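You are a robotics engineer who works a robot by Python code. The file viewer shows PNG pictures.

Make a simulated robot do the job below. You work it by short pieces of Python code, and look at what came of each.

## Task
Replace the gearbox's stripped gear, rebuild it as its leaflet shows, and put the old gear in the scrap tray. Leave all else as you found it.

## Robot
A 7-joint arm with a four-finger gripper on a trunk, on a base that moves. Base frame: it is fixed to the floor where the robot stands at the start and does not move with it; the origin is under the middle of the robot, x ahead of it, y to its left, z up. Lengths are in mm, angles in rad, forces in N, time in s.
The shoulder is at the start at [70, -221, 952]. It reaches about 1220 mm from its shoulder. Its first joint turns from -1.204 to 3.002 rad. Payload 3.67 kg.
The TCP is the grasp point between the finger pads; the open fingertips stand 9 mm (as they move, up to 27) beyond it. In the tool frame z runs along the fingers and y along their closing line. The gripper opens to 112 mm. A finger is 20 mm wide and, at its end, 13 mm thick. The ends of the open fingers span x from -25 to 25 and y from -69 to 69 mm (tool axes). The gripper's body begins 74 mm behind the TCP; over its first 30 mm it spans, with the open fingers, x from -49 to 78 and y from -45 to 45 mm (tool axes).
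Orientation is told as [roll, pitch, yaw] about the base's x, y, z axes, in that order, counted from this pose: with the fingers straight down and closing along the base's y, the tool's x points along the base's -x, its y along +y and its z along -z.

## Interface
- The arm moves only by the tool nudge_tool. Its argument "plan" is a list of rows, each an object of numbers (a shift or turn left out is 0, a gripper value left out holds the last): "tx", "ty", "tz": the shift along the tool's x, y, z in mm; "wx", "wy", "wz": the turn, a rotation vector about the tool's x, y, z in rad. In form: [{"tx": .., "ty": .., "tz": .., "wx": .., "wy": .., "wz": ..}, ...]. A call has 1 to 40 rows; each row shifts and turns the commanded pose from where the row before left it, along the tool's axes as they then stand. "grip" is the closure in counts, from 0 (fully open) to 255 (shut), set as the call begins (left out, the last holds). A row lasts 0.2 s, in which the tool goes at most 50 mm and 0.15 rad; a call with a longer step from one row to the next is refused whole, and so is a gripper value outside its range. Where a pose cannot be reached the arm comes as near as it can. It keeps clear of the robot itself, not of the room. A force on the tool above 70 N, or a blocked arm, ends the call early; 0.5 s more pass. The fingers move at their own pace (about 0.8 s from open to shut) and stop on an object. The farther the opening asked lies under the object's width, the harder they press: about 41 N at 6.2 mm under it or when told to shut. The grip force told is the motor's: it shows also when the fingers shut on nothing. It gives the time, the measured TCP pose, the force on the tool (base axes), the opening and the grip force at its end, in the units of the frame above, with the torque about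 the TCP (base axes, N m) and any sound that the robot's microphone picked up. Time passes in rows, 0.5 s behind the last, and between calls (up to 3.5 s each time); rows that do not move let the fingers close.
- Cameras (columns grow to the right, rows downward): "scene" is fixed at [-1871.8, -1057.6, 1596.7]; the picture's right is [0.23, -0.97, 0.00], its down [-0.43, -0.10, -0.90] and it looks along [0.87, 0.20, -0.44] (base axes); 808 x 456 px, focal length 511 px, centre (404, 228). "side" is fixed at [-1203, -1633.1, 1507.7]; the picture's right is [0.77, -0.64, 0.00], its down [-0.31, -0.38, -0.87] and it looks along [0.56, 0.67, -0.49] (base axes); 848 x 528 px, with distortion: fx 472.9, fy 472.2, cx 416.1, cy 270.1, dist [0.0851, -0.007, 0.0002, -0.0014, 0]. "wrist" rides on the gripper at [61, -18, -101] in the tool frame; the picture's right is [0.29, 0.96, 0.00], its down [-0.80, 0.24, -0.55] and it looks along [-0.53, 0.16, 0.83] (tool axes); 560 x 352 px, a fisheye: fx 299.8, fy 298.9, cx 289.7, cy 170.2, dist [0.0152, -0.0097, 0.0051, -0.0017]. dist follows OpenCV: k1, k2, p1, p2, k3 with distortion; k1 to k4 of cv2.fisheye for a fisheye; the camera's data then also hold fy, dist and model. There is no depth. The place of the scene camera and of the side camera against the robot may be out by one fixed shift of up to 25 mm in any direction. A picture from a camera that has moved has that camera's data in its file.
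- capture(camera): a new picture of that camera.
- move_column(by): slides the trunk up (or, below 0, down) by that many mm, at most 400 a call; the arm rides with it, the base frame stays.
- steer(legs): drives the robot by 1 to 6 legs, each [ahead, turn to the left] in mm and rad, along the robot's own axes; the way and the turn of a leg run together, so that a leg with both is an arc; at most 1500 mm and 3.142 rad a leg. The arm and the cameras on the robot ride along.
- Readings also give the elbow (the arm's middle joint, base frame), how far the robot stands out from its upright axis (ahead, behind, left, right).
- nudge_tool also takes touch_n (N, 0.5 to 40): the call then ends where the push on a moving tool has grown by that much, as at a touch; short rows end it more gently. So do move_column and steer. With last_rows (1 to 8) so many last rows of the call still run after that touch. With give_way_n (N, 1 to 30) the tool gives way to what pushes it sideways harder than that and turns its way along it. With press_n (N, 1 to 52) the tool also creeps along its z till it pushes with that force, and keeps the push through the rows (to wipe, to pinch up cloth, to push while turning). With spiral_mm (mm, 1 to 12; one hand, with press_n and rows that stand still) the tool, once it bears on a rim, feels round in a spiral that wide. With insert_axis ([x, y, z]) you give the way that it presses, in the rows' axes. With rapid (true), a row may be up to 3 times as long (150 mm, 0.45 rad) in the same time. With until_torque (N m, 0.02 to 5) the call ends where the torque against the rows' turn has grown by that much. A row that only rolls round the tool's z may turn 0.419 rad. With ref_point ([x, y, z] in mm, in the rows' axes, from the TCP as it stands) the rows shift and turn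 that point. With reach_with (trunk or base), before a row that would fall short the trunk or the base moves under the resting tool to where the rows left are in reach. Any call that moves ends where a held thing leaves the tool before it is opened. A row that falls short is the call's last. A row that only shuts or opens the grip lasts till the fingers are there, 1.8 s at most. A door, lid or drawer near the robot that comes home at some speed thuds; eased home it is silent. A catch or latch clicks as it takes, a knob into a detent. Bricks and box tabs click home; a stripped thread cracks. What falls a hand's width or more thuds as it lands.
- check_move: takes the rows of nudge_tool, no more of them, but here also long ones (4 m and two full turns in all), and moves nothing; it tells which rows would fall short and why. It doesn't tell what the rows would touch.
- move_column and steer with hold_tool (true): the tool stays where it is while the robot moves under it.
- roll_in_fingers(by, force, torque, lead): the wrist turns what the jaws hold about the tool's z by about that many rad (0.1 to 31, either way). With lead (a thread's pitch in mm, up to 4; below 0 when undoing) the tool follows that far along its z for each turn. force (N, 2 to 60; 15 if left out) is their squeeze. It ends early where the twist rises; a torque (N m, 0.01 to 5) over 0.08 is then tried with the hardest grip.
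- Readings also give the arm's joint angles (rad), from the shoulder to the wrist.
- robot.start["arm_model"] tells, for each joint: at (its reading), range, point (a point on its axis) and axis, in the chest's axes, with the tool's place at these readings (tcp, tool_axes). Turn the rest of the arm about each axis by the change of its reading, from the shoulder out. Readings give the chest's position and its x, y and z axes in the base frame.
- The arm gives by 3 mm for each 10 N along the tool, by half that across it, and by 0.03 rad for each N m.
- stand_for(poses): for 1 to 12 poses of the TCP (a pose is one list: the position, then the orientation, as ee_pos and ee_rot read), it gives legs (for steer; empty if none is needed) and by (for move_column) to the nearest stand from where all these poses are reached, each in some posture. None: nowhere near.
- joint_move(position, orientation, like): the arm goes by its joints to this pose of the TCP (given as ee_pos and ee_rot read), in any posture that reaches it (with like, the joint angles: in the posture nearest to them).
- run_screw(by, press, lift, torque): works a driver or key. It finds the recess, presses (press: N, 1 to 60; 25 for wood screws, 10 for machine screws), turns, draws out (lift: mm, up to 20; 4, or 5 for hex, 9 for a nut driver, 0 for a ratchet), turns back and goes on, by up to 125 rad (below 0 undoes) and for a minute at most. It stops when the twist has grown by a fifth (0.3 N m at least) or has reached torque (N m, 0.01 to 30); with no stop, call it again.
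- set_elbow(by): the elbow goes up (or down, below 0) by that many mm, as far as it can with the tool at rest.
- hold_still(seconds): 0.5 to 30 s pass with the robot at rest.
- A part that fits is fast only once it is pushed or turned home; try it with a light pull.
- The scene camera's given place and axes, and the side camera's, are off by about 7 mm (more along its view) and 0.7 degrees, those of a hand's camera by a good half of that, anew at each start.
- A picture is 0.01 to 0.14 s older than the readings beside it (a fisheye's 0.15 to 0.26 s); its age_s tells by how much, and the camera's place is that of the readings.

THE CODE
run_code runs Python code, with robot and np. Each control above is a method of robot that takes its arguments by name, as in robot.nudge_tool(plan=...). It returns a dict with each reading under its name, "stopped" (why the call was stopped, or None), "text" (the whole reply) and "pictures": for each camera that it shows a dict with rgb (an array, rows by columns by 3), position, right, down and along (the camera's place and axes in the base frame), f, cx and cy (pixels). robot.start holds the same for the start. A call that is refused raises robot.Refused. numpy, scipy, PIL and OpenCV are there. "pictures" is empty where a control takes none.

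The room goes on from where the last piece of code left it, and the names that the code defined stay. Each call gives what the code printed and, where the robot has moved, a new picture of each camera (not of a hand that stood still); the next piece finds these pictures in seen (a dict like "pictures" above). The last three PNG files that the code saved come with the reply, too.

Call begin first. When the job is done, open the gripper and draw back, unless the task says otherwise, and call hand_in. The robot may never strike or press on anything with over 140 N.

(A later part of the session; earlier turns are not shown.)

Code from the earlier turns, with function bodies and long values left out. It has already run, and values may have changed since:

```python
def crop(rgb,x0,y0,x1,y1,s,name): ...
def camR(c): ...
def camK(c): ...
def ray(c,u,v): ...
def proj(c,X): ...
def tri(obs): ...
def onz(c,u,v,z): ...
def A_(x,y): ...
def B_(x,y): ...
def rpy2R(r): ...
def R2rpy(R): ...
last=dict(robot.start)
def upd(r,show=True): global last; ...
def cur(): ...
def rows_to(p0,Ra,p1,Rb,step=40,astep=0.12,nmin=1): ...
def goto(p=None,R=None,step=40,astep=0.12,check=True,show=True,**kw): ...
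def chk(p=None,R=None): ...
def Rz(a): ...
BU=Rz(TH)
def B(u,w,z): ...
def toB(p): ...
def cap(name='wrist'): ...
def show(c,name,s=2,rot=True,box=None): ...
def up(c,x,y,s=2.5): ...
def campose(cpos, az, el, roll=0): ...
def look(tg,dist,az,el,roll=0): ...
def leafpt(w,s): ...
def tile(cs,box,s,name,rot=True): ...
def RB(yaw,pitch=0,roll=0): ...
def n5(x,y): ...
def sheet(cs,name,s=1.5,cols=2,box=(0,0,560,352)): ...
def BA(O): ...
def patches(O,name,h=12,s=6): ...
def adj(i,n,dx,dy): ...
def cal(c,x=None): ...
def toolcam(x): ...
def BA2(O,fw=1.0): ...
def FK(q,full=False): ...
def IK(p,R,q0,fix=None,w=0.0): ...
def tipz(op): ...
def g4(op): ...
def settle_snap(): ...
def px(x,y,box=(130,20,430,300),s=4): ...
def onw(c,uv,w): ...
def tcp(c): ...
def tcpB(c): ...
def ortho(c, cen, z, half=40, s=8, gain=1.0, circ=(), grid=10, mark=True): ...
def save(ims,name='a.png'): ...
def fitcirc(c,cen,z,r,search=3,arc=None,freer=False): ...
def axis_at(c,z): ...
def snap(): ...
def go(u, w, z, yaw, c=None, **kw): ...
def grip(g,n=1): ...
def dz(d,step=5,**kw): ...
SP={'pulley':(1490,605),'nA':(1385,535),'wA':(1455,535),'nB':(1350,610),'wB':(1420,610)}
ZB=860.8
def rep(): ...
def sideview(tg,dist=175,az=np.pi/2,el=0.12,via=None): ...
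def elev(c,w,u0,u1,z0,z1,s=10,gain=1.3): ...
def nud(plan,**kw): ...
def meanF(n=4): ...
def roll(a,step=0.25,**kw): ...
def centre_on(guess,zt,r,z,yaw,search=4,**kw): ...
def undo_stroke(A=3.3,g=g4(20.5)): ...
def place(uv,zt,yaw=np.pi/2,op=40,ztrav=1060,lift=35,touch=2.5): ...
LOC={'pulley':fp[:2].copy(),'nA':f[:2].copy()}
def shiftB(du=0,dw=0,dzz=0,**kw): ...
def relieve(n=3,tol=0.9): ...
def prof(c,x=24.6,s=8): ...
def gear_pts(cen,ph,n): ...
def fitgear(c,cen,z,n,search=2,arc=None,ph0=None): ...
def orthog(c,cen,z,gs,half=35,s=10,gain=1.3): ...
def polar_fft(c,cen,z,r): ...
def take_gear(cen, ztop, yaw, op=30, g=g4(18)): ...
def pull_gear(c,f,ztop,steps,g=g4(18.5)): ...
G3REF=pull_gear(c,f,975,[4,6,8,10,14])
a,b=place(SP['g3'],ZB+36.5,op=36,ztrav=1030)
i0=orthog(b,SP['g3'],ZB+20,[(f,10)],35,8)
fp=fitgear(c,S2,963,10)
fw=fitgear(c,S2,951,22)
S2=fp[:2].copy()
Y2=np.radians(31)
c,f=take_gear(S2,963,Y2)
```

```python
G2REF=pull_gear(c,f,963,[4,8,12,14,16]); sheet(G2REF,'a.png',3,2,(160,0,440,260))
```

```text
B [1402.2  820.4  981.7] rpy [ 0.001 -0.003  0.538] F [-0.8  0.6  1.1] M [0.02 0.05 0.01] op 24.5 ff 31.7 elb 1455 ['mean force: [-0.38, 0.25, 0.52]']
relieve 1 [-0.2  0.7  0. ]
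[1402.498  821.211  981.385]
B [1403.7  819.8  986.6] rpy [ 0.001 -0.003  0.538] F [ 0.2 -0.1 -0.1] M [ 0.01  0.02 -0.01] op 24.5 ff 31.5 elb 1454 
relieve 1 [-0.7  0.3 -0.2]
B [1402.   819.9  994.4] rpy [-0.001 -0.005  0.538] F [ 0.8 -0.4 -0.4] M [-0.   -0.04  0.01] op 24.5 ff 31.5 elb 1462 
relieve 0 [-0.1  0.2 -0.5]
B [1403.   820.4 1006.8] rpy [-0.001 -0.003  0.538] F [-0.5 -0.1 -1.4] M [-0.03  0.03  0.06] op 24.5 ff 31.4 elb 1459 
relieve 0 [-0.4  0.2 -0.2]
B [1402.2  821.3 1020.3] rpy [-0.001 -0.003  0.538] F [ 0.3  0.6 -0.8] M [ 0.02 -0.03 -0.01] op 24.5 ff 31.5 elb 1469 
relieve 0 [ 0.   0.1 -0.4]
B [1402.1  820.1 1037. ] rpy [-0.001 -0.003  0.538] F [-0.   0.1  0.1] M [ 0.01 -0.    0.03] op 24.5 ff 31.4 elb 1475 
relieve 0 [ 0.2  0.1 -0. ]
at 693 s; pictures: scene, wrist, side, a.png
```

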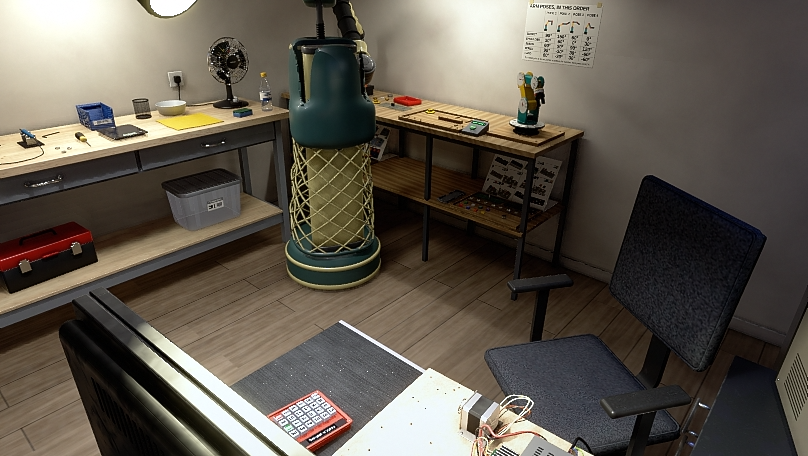

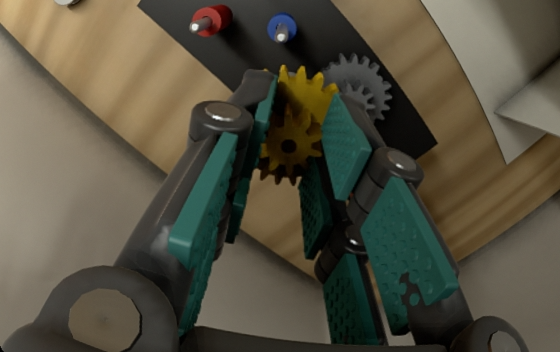

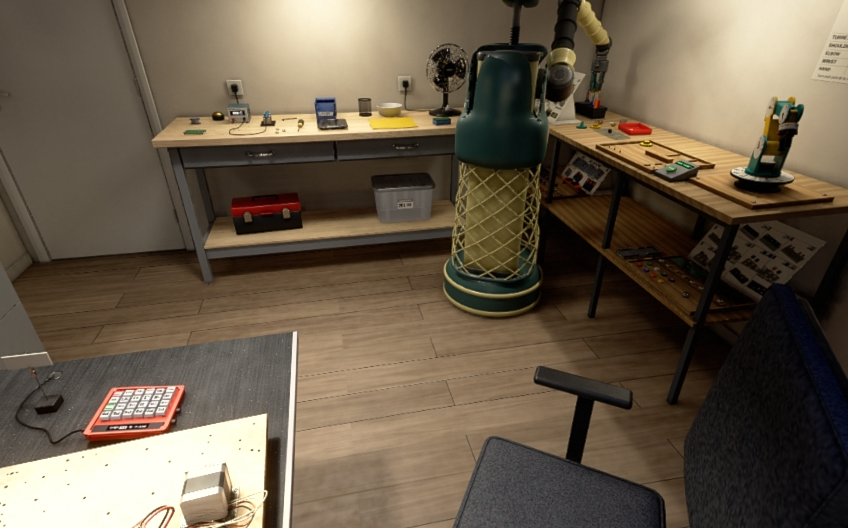

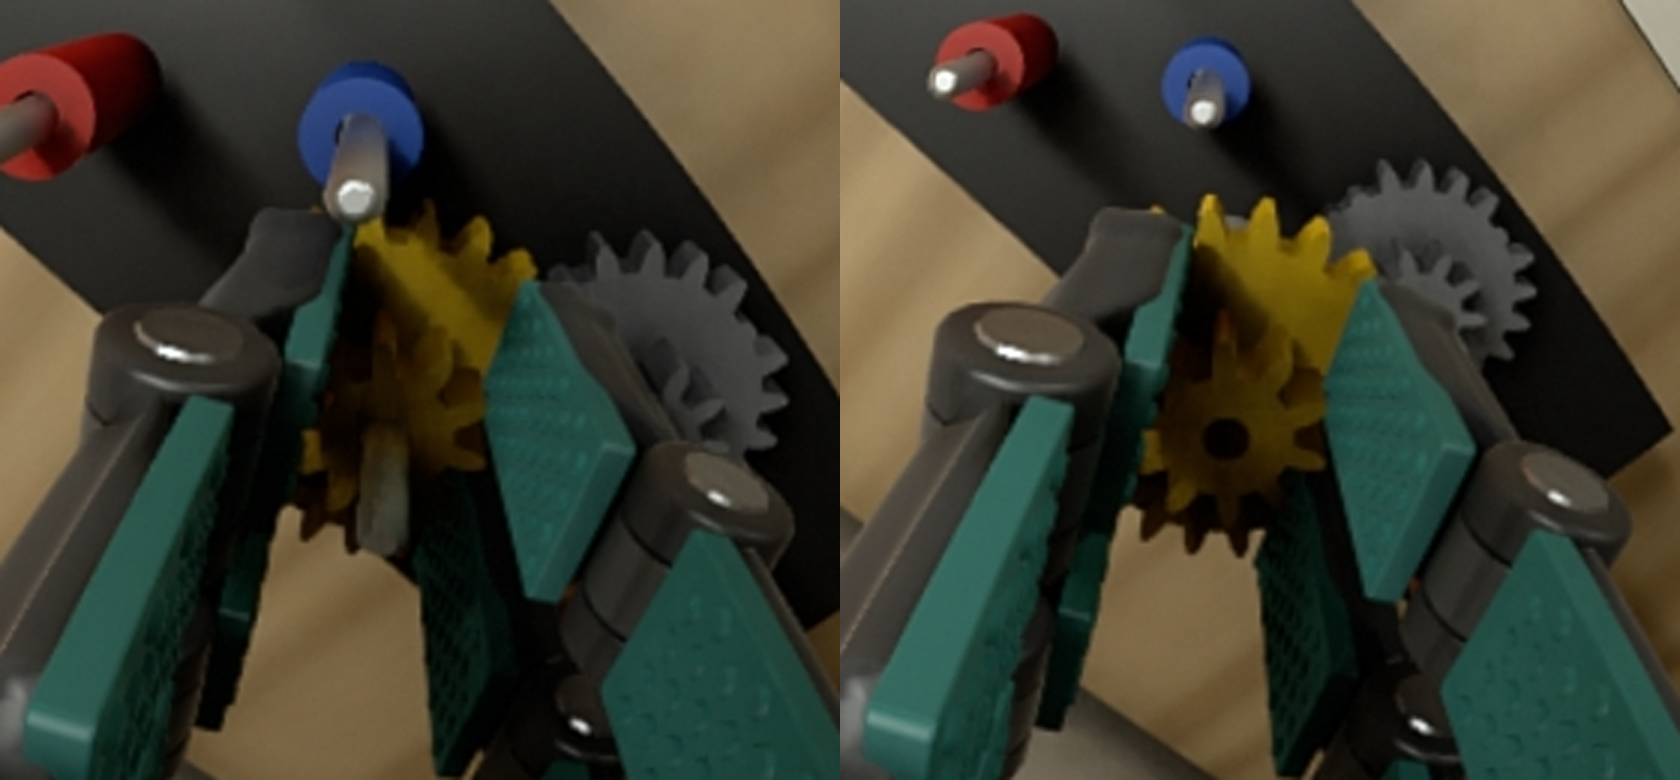

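```python
dz(35,10)
SP['g2']=(1280,600)
go(1350,600,1070,np.pi/2,show=False)
a,b=place(SP['g2'],ZB+38,op=36,ztrav=1030)
f=fitgear(b,SP['g2'],ZB+20,10,search=3.5); print(f); LOC['g2']=f.copy(); i0=orthog(b,SP['g2'],ZB+20,[(f,10)],35,8)
go(1330,590,1060,np.pi/2,show=False); go(1390,820,1050,np.pi/2,grip=0,show=False); go(1385,860,1025,np.pi/2); c=snap(); cM1=c
S1=np.array([1378.3,851.3]); SM=np.array([1401.5,883.])
fp=fitgear(c,S1,951,10); fw=fitgear(c,S1,939.5,22); fm=fitgear(c,SM,942,10); print(fp[:2],np.degrees(fp[2]),fw[:2],np.degrees(fw[2]),fm[:2],np.degrees(fm[2]))
save([i0,orthog(c,S1+[8,8],951,[(fp,10)],42,8,1.8),orthog(c,S1+[8,8],940.5,[(fw,22),(fm,10)],42,8,1.8)])
```

```text
B [1402.9  820.3 1072.9] rpy [-0.001 -0.005  0.538] F [ 0.6 -0.5  0. ] M [ 0.01 -0.    0.02] op 24.5 ff 31.6 elb 1486 
B [1281.7  600.6  899. ] rpy [0.004 0.004 1.567] F [ 0.3 -0.3 -0.1] M [-0.02  0.02  0.  ] op 24.5 ff 31.2 elb 1546 ['stopped in row 11: the force on the tool changed by as much as was asked']
touch [1279.675  600.177  897.639]
B [1280.6  601.9  932.2] rpy [0.004 0.004 1.567] F [0.1 0.9 0. ] M [-0.01  0.03  0.  ] op 35.9 ff 0.1 elb 1565 
[1281.249  600.896    0.625]
B [1385.   859.3 1026.5] rpy [-0.001 -0.001  1.569] F [ 0.7  0.5 -0.3] M [-0.01  0.02  0.  ] op 111.6 ff 0.1 elb 1479 
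[1377.631  853.641] 27.992322851046303 [1377.659  853.61 ] 11.352018920398681 [1401.066  885.28 ] 18.829874712848973
at 711 s; pictures: scene, wrist, side, a.png
```

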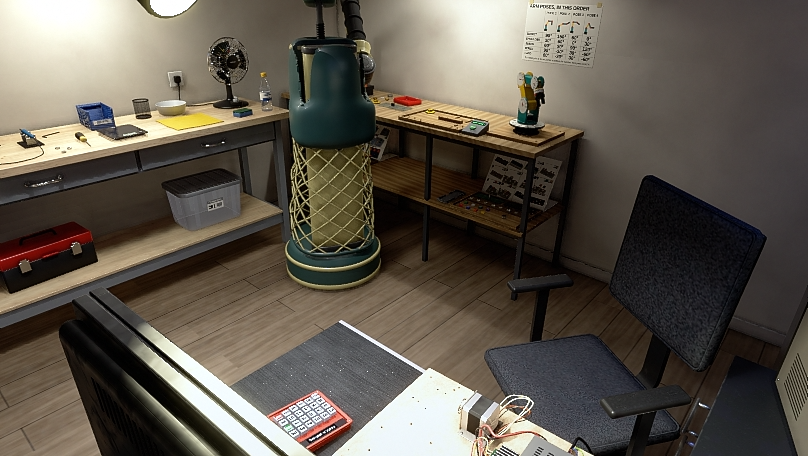

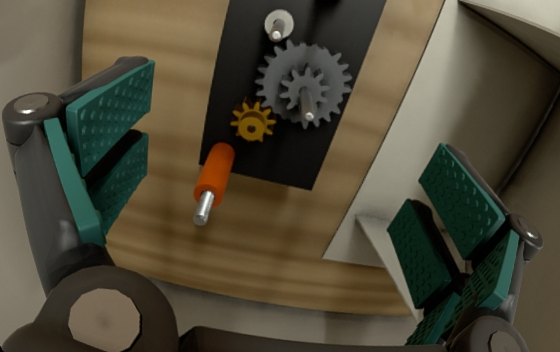

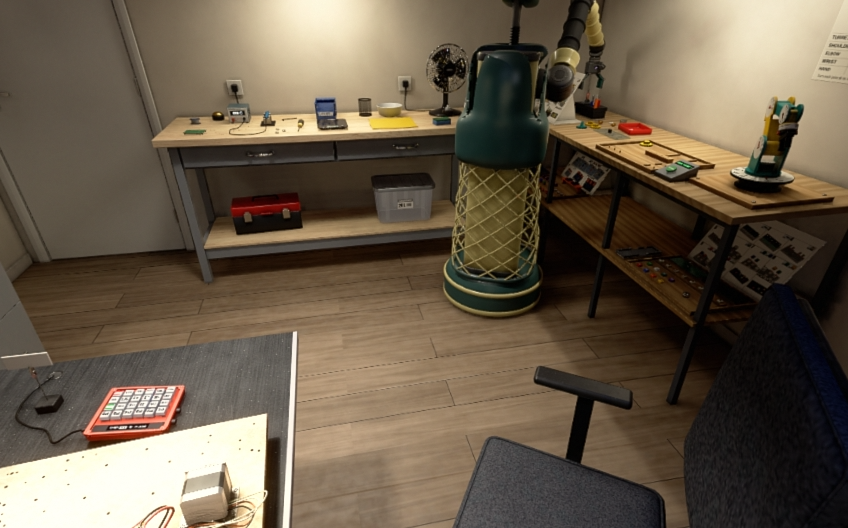

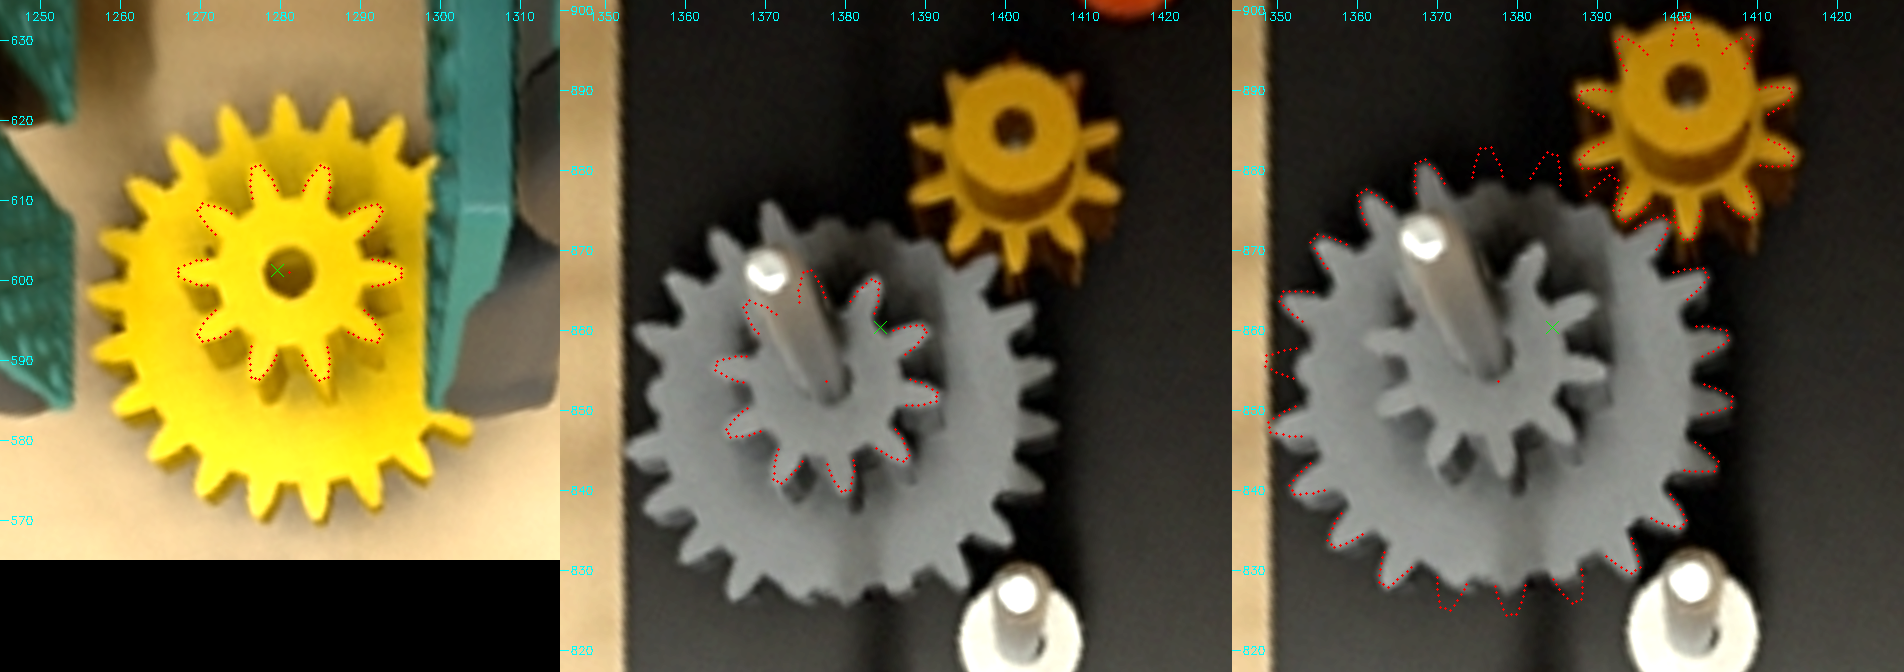

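```python
G1PH=(fp.copy(),fw.copy(),fm.copy()); S1=fp[:2].copy(); SM=fm[:2].copy()
Y1=np.radians(46)
go(*S1,1040,np.pi/2,show=False)
ztop=951; cen=S1
go(*cen,1030,Y1,grip=g4(28.5),show=False)
c=snap(); f=fitgear(c,cen,ztop,10,search=2.1); print('fit',f[:2],np.degrees(f[2]),tcpB(c))
go(f[0],f[1],985,Y1,c,step=4,touch_n=3,show=False)
c=snap(); f=fitgear(c,f[:2],ztop,10,search=1.4); print('fit',f[:2],np.degrees(f[2]),tcpB(c)); i0=orthog(c,f[:2],ztop,[(f,10)],30,8,2)
go(f[0]-0.3,f[1]+0.3,969.5,Y1,c,step=2,touch_n=3)
c=snap(); f=fitgear(c,f[:2],ztop,10,search=1.4); print('fit',f[:2],np.degrees(f[2]),tcpB(c),axis_at(c,ztop)); i1=orthog(c,f[:2],ztop,[(f,10)],30,8,2)
save([i0,i1])
```

```text
fit [1378.177  852.203] 27.500717725282797 [1378.997  853.077 1029.555]
fit [1378.955  851.696] 20.82677430011858 [1378.037  854.161  984.158]
B [1377.8  851.5  969.5] rpy [ 0.    -0.001  0.803] F [-0.8 -0.1  0.3] M [-0.01  0.03  0.01] op 28.1 ff 0.0 elb 1452 
fit [1377.732  852.549] 27.492510743168385 [1378.766  851.904  969.565] [1378.751  851.882  951.   ]
at 722 s; pictures: scene, wrist, side, a.png
```

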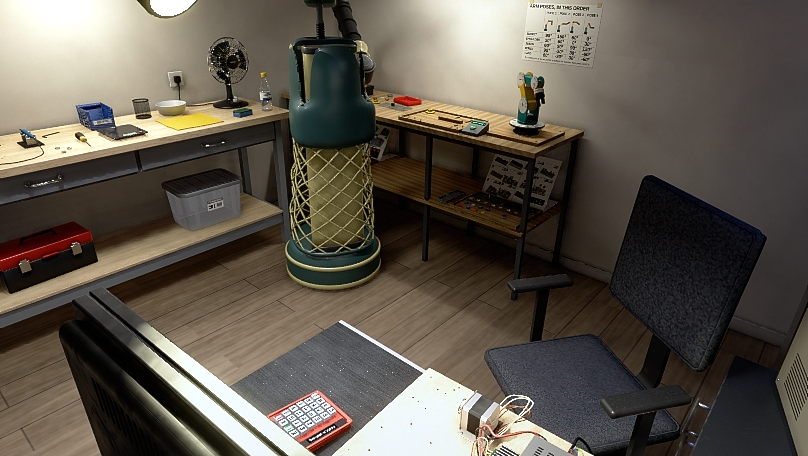

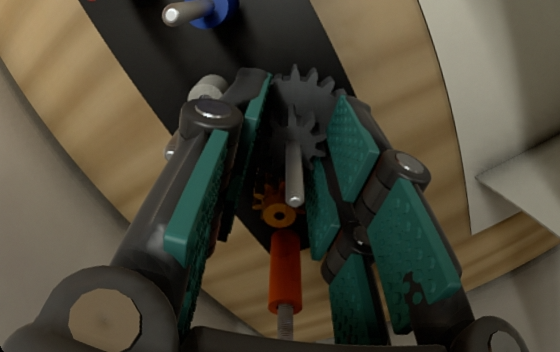

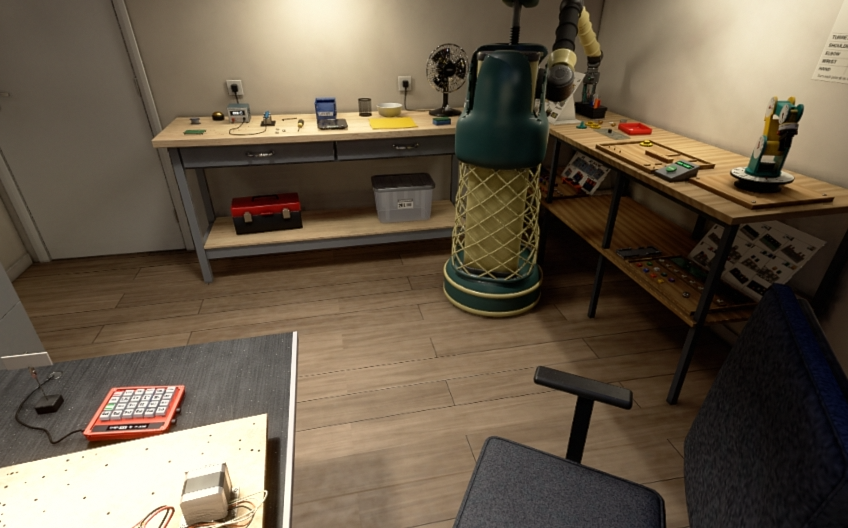

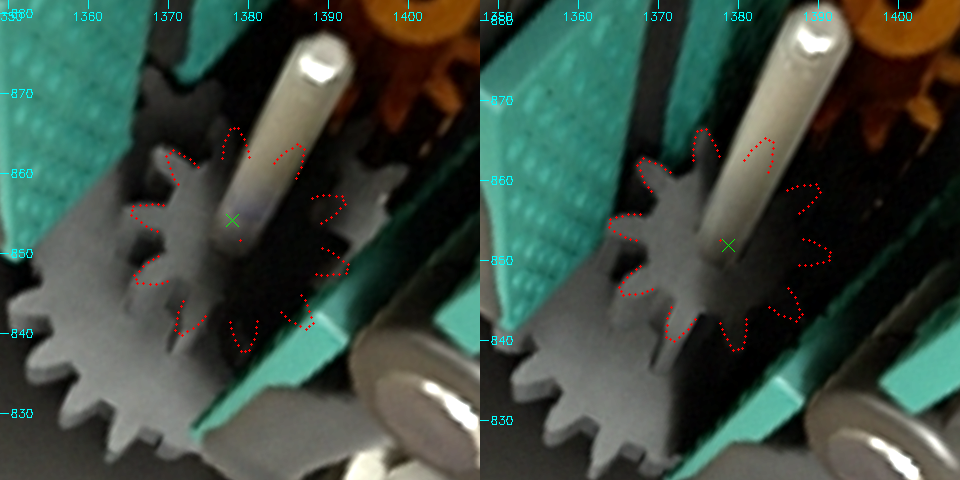

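```python
G1REF=pull_gear(c,f,951,[4,8,12,14,14,14]); sheet(G1REF,'a.png',3,2,(160,0,440,260)); print(tcpB(G1REF[1]))
```

```text
B [1378.6  851.5  969.8] rpy [0.002 0.001 0.803] F [-0.8  0.   0.5] M [-0.01  0.02  0.01] op 24.9 ff 31.7 elb 1455 ['mean force: [-0.24, -0.01, 0.36]']
relieve 0 [-0.2  0.3  0.8]
[1377.44   852.515  969.685]
B [1378.3  852.2  975. ] rpy [0.002 0.001 0.803] F [-0.4  0.1 -0.4] M [ 0.02  0.03 -0.01] op 24.9 ff 31.1 elb 1452 
relieve 0 [-0.1  0.2 -0.4]
B [1377.9  851.8  981.9] rpy [0.002 0.001 0.803] F [-0.5 -0.2 -0.8] M [-0.    0.02  0.  ] op 24.9 ff 31.6 elb 1458 
relieve 0 [-0.4  0.1 -0.2]
B [1377.8  851.8  994.7] rpy [0.002 0.001 0.803] F [0.2 0.7 0.1] M [0. 0. 0.] op 24.9 ff 31.7 elb 1459 
relieve 0 [ 0.1  0.1 -0. ]
B [1379.1  852.3 1009.8] rpy [0.002 0.001 0.803] F [-0.3 -0.1 -0.4] M [-0.01  0.02  0.01] op 24.9 ff 32.3 elb 1465 
relieve 0 [ 0.4  0.4 -0.4]
B [1376.5  851.8 1022.5] rpy [ 0.002 -0.001  0.803] F [-0.4 -0.   0. ] M [ 0.   -0.02  0.02] op 24.9 ff 32.0 elb 1472 
relieve 0 [0.2 0.1 0. ]
B [1378.8  851.6 1035. ] rpy [0.002 0.001 0.803] F [-0.1  0.   0.8] M [-0.01  0.02 -0.02] op 24.9 ff 31.4 elb 1480 
relieve 0 [ 0.  -0.  -0.4]
[1378.871  852.976 1036.35 ]
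at 748 s; pictures: scene, wrist, side, a.png
```

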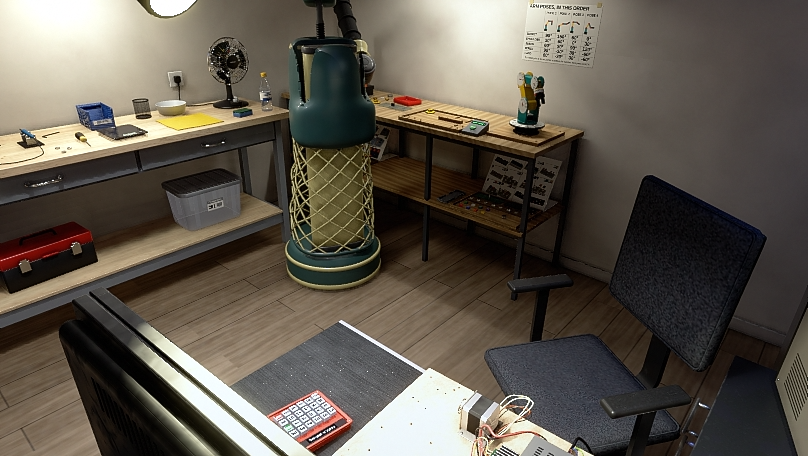

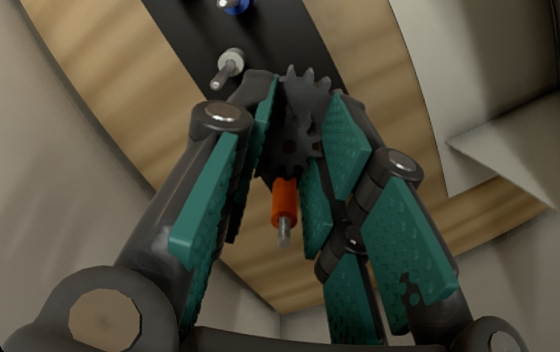

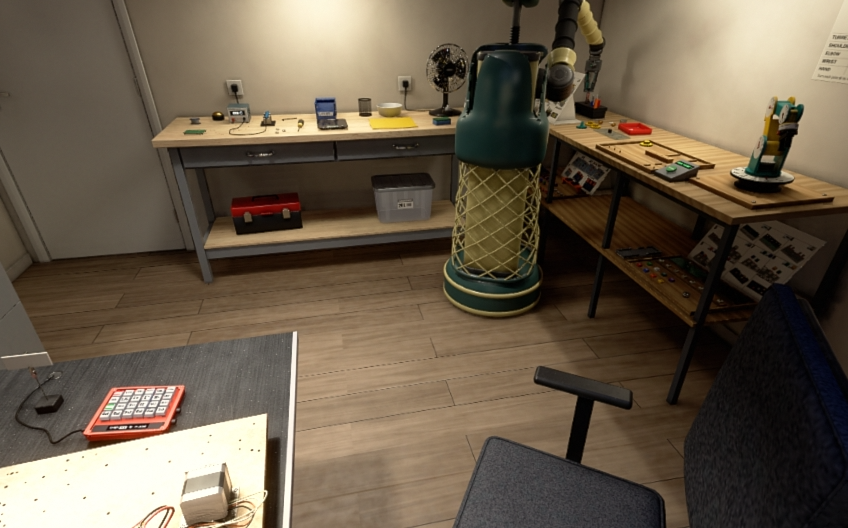

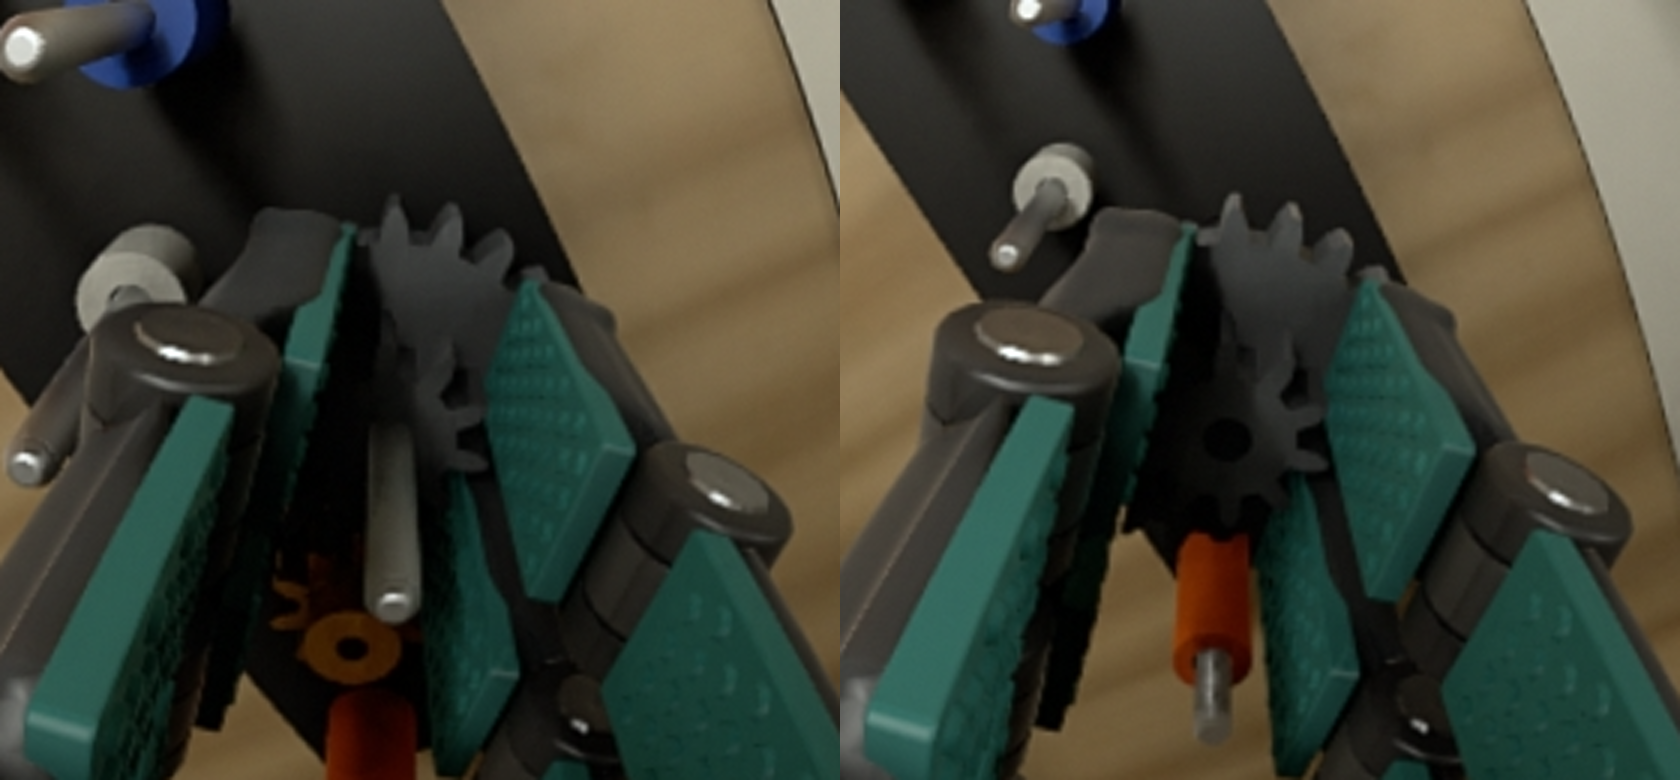

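```python
dz(35,10)
go(1400,600,1070,np.pi/2,show=False)
SP['old']=(1415,225)
go(1420,420,1040,0.9,step=25); print(last['joint angles'],toB(last['elbow']))
go(*SP['old'],1000,0.4,step=25); print(last['joint angles'],toB(last['elbow']))
chk(B(1291,86,940),RB(0.0))
```

```text
B [1379.   851.2 1071.4] rpy [0.002 0.001 0.803] F [ 0.4  0.  -0.6] M [0.02 0.   0.  ] op 24.9 ff 31.6 elb 1491 
B [1420.3  419.3 1040.3] rpy [-0.003  0.004  0.901] F [ 1.  -0.3  0. ] M [0.01 0.02 0.01] op 24.9 ff 31.7 elb 1604 
[2.752, 0.236, -0.763, 1.998, 0.159, -0.71, -0.705] [1084.494  349.551 1604.6  ]
B [1416.   224.2  999.8] rpy [ 0.002 -0.002  0.408] F [0.3 0.1 0.6] M [-0.03  0.01  0.01] op 24.9 ff 31.9 elb 1596 
[2.806, 0.342, -1.098, 2.105, 0.271, -0.602, -0.656] [1121.948  287.195 1596.8  ]
every row is in reach
at 755 s; pictures: scene, wrist, side
```

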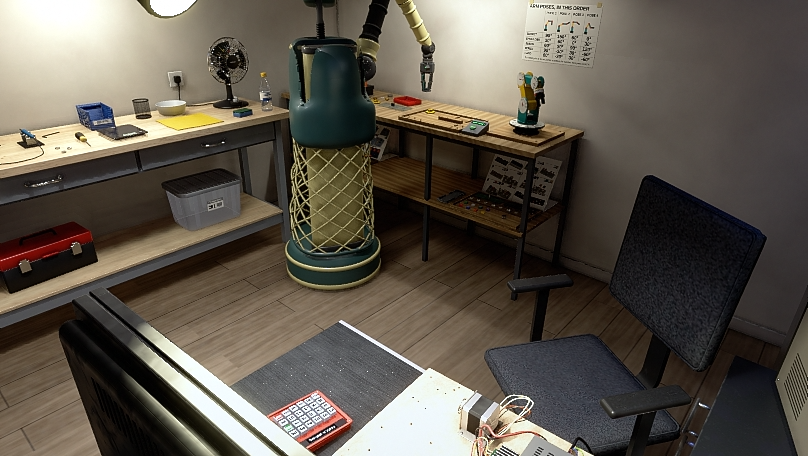

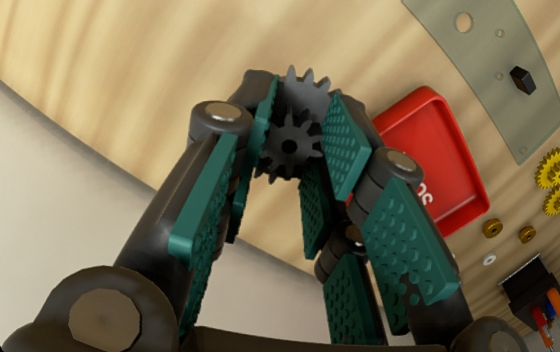

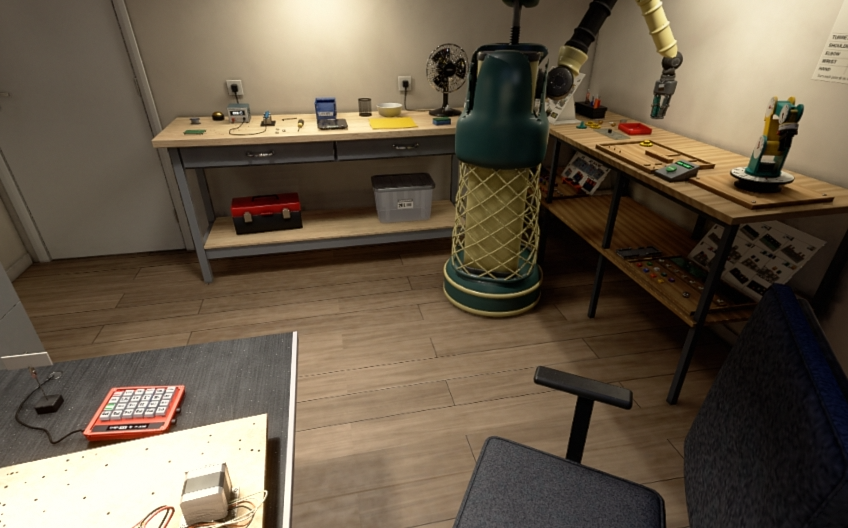

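```python
a,b=place(SP['old'],ZB+38,yaw=0.4,op=36,ztrav=1000)
f=fitgear(b,SP['old'],ZB+20,10,search=3.5); print(f); LOC['old']=f.copy()
go(1400,210,980,0.4,show=False)
NG=np.array([1292.,86.5])
go(*NG,975,0.0,grip=0,step=25); print(last['joint angles'],toB(last['elbow'])); cN1=snap()
go(*NG,960,0.9,step=25); print(last['joint angles'],toB(last['elbow'])); cN2=snap()
ims=[]
for c in (cN1,cN2):
    fp=fitgear(c,NG,885,10,search=5.6); fw=fitgear(c,fp[:2],873,22,search=2.8); print(fp[:2],np.degrees(fp[2]),fw[:2],np.degrees(fw[2]))
    ims.append(orthog(c,NG,885,[(fp,10)],55,8,.9))
save(ims)
```

```text
B [1414.1  224.1  897.1] rpy [0.004 0.001 0.395] F [ 1.   0.8 -0.5] M [-0.04  0.03  0.03] op 24.9 ff 31.4 elb 1546 ['stopped in row 12: the force on the tool changed by as much as was asked']
touch [1415.789  224.788  896.3  ]
B [1414.8  222.4  933.5] rpy [0.004 0.001 0.395] F [-0.4 -0.1  0.1] M [ 0.01  0.03 -0.01] op 36.0 ff 0.0 elb 1567 
[1414.043  222.798    0.073]
B [1290.3   84.8  977.6] rpy [-0.001  0.006 -0.002] F [1.  0.8 0.6] M [-0.02 -0.01  0.  ] op 111.5 ff 0.1 elb 1595 
[2.765, 0.323, -1.452, 2.351, 0.696, -0.539, -0.972] [1120.668  296.897 1595.9  ]
B [1292.4   85.9  959.9] rpy [ 0.    -0.004  0.902] F [-0.1 -0.   0.1] M [0.01 0.03 0.03] op 111.5 ff 0.1 elb 1590 
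[2.772, 0.361, -1.438, 2.351, 0.733, -0.496, -1.908] [1136.316  283.175 1590.9  ]
[1293.888   87.999] 18.326186540772053 [1293.967   87.944] 8.446894874998252
[1293.138   85.838] 18.336261743211054 [1293.259   85.952] 8.579893659830843
at 771 s; pictures: scene, wrist, side, a.png
```

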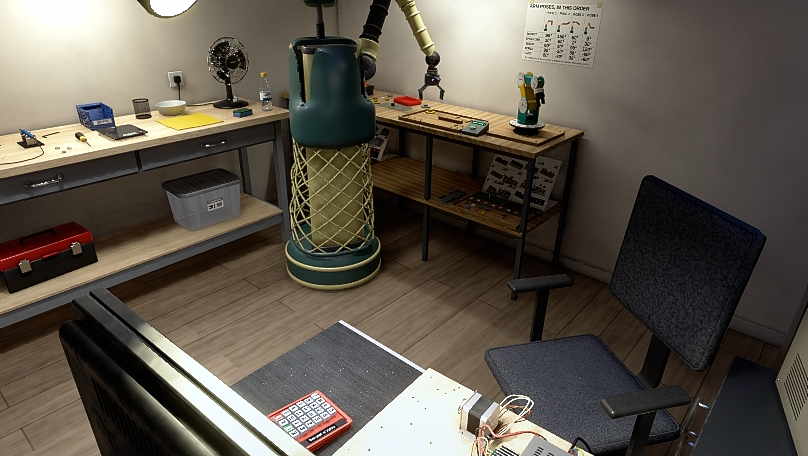

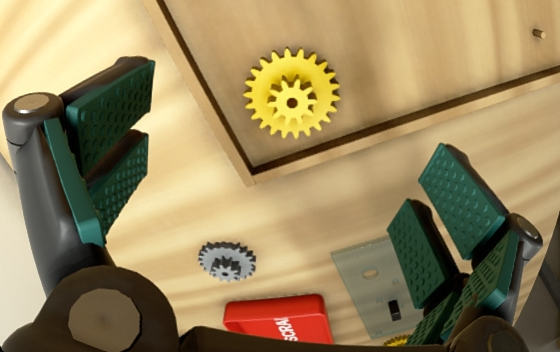

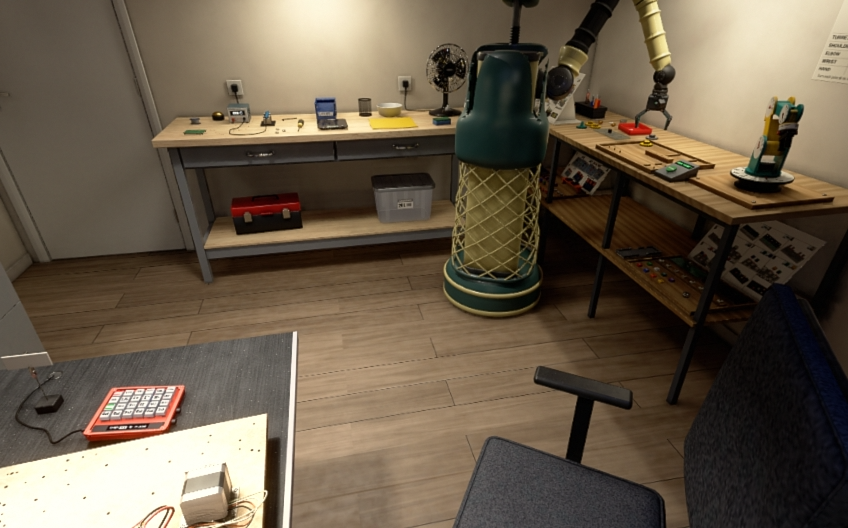

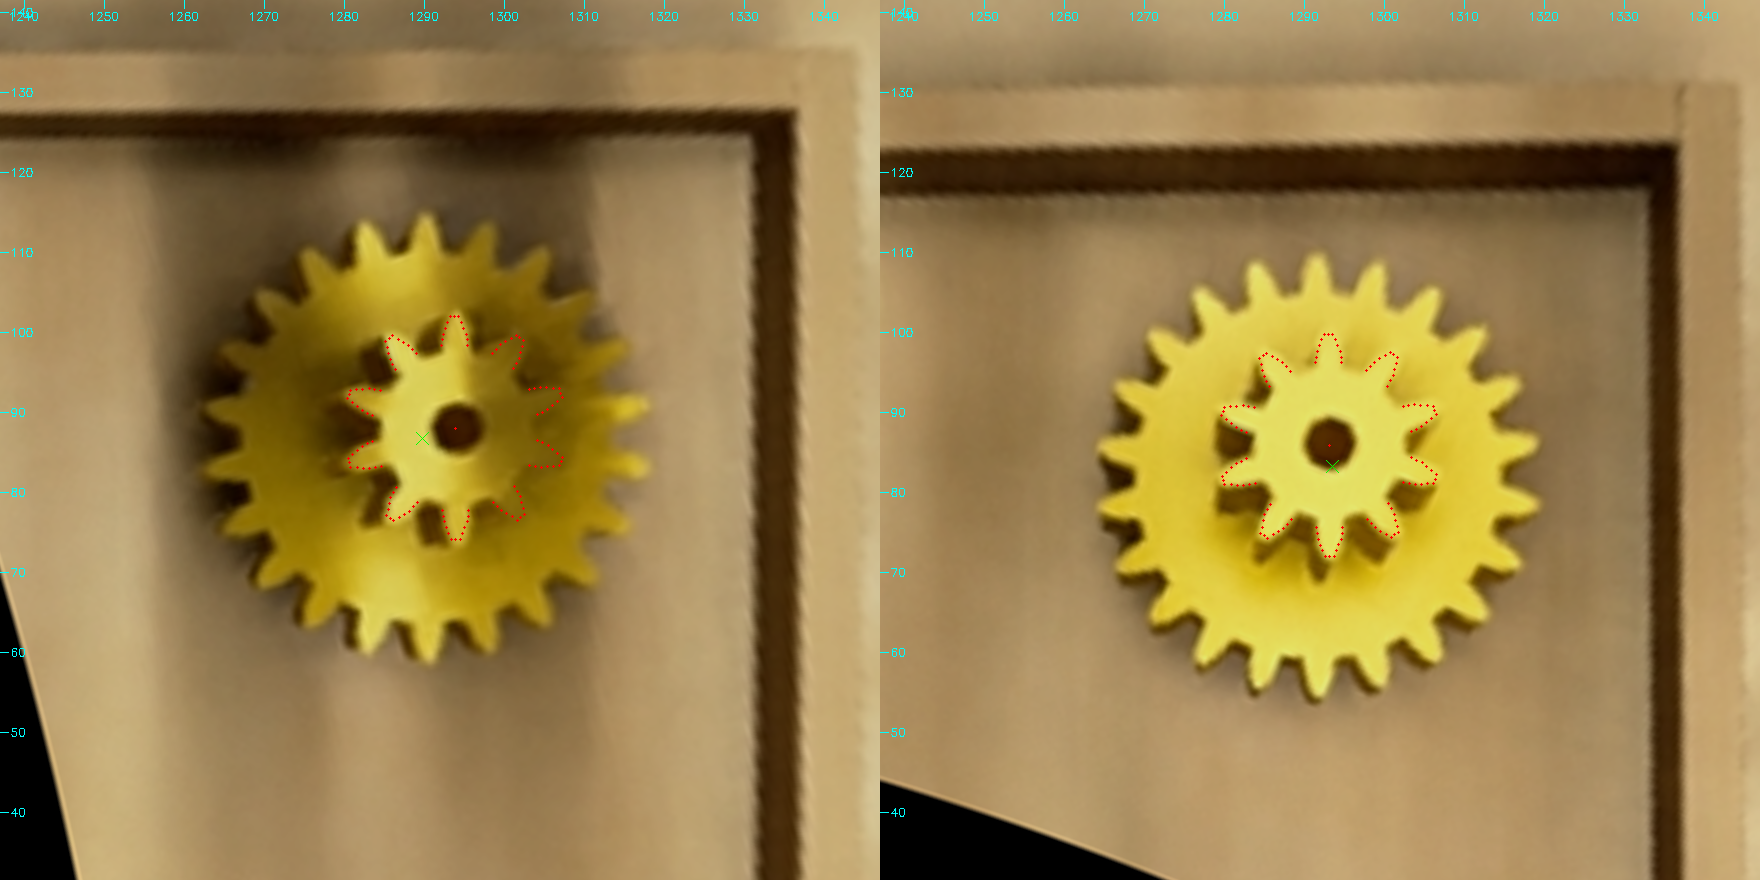

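```python
NG=np.array([1293.4,86.8]); YN=np.radians(72.3)
def pick_gear(cen,ztop,yaw,op=31,zoff=18.5,n=10):
    go(*cen,ztop+50,yaw,grip=g4(op),show=False,step=25)
    c=snap(); f=fitgear(c,cen,ztop,10,search=2.8); print('fit',f[:2],np.degrees(f[2]),tcpB(c)); i0=orthog(c,f[:2],ztop,[(f,10)],30,8,1.1)
    go(f[0],f[1],ztop+zoff,yaw,c,step=3,touch_n=3)
    c=snap(); f=fitgear(c,f[:2],ztop,10,search=2.1); print('fit',f[:2],np.degrees(f[2]),tcpB(c),axis_at(c,ztop)); i1=orthog(c,f[:2],ztop,[(f,10)],30,8,1.1)
    return c,f,[i0,i1]
c,f,ims=pick_gear(NG,885,YN); save(ims)
```

```text
fit [1291.068   88.814] 18.29761819849557 [1291.631   90.522  933.919]
B [1292.   88.  905.] rpy [-0.002  0.001  1.261] F [-0.2 -0.5 -0.5] M [-0.   -0.01  0.  ] op 30.9 ff 0.1 elb 1570 
fit [1293.179   87.062] 18.237346892390555 [1293.877   86.867  904.385] [1293.95    86.815  885.   ]
at 777 s; pictures: scene, wrist, side, a.png
```

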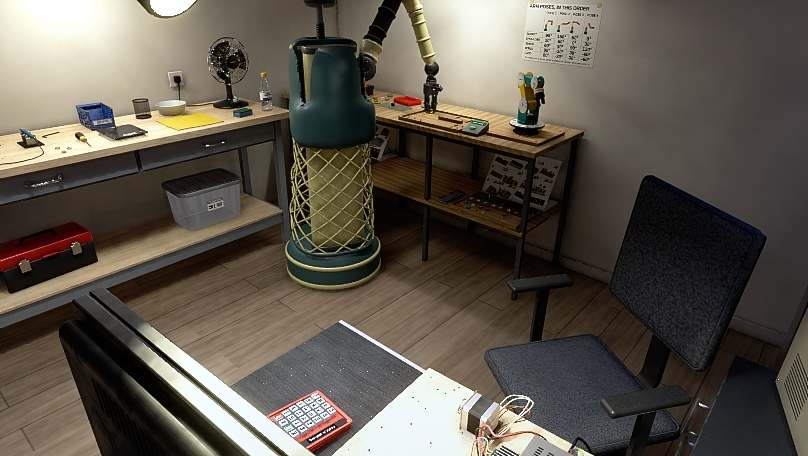

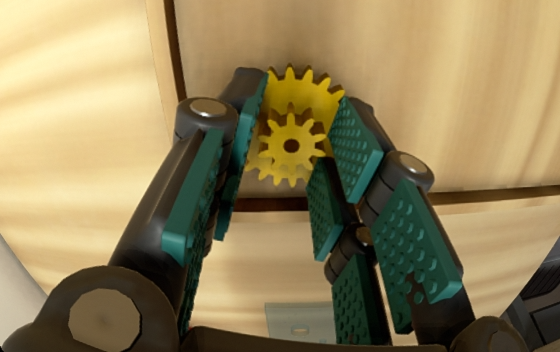

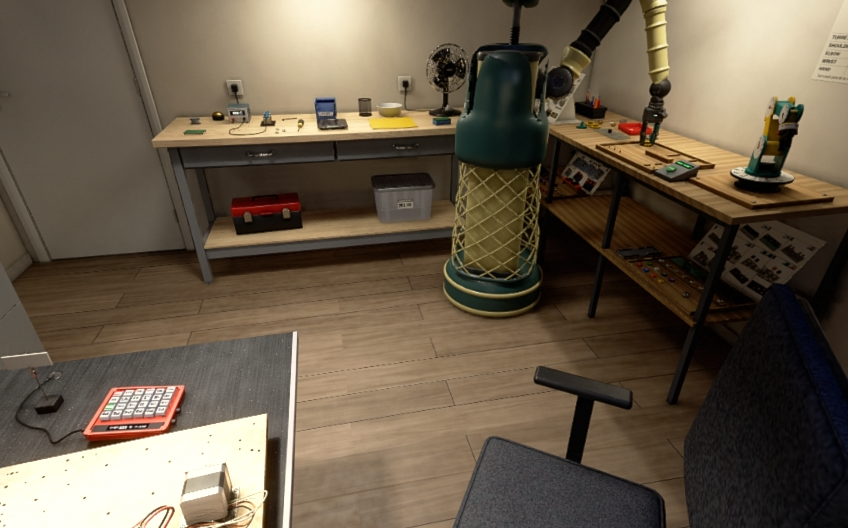

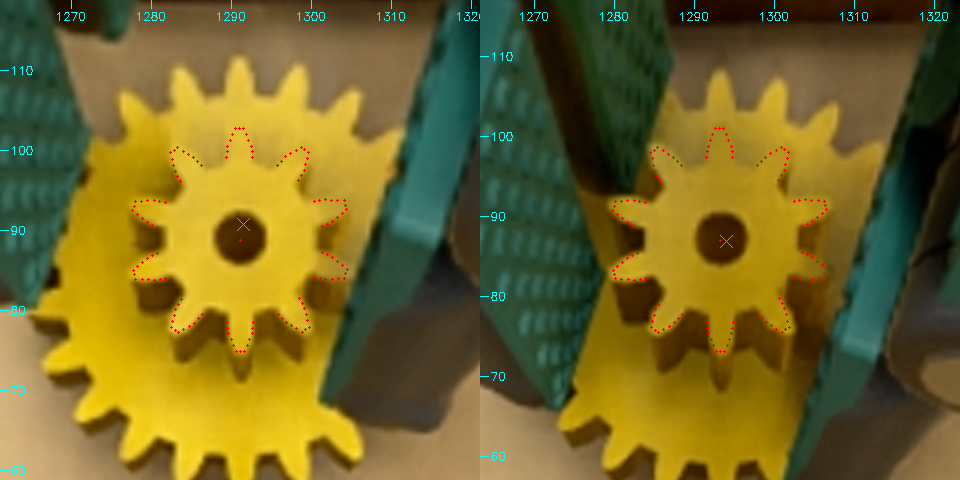

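```python
def touch_and_grip(c,f,ztop,up=2.5,g=g4(18.5)):
    d=f[:2]-axis_at(c,ztop)[:2]; shiftB(*d)
    dz(-9,1,touch_n=2); t=snap(); print('touch',tcpB(t))
    dz(up); c=snap(); zt=tcpB(c)[2]-27-up+12
    f=fitgear(c,f[:2],zt,10,search=1.4); d=f[:2]-axis_at(c,zt)[:2]; print('offset',d,zt,np.degrees(f[2]))
    if np.linalg.norm(d)>0.35: shiftB(*d)
    grip(g,3); dz(4,2); dz(36,9); return snap()
def inhand(c,zoff=17.5):
    p,R=tcp(c); zt=p[2]-zoff; ax=axis_at(c,zt); yaw=R2rpy(BU.T@R)[2]
    fp=fitgear(c,ax[:2],zt,10,search=1.4)
    xd=np.degrees(yaw)+180
    fw=fitgear(c,fp[:2],zt-12,22,search=0.7,arc=[(xd-32,xd+12),(xd+180-12,xd+180+20)])
    fh=fitcirc(c,fp[:2],zt,3.2,search=1)
    loc=lambda q,z: (R.T@(B(q[0],q[1],z)-p))
    print('in hand: pinion',loc(fp,zt).round(2),'hole',loc(fh,zt).round(2),'wheel',loc(fw,zt-12).round(2),'ph-yaw',np.degrees(fp[2]-yaw)%36,np.degrees(fw[2]-yaw)%(360/22))
    return dict(hole=loc(fh,zt),pin=loc(fp,zt),php=fp[2]-yaw,phw=fw[2]-yaw),[orthog(c,ax,zt,[(fp,10)],35,8,1.2),orthog(c,ax,zt-12,[(fw,22)],35,8,1.2)]
cH=touch_and_grip(c,f,885)
H,ims=inhand(cH); save(ims)
print('refs'); inhand(G1REF[1],18.6); inhand(G2REF[1],18.2);
```

```text
B [1291.    86.7  905.5] rpy [-0.002  0.001  1.261] F [-0.7  0.5  1.4] M [ 0.05  0.07 -0.01] op 30.9 ff 0.0 elb 1569 ['stopped in row 3: the force on the tool changed by as much as was asked']
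touch [1292.16    87.397  904.27 ]
B [1292.    88.5  906.1] rpy [-0.003  0.001  1.261] F [-0.6  0.  -0.9] M [ 0.03 -0.01  0.02] op 30.9 ff 0.1 elb 1574 
offset [ 0.636 -1.849] 888.6337128599482 18.536028505879433
B [1292.4   84.3  907.9] rpy [-0.002  0.001  1.261] F [ 1.1 -0.5  0.8] M [-0.04  0.    0.02] op 24.4 ff 31.6 elb 1574 ['mean force: [-0.16, -0.07, 0.12]']
B [1292.3   84.8  911.5] rpy [-0.002  0.001  1.261] F [ 0.8 -0.2  0.1] M [ 0.04 -0.    0.  ] op 24.4 ff 32.0 elb 1574 
B [1292.3   86.4  946.7] rpy [-0.002  0.001  1.261] F [ 0.3 -0.2 -1.1] M [ 0.01  0.02 -0.01] op 24.4 ff 31.6 elb 1591 
in hand: pinion [-0.78 -0.38 17.5 ] hole [-0.81 -0.48 17.5 ] wheel [-1.32 -0.49 29.5 ] ph-yaw 18.303256182172497 1.7654894746529521
refs
in hand: pinion [-0.35 -0.12 18.6 ] hole [-0.32 -0.17 18.6 ] wheel [-0.5  -1.36 30.6 ] ph-yaw 17.63045100135886 11.520103713160314
in hand: pinion [-0.17 -0.41 18.2 ] hole [-0.03 -0.49 18.2 ] wheel [ 1.66 -1.07 30.2 ] ph-yaw 18.140454835561954 5.797839217369184
at 786 s; pictures: scene, wrist, side, a.png
```

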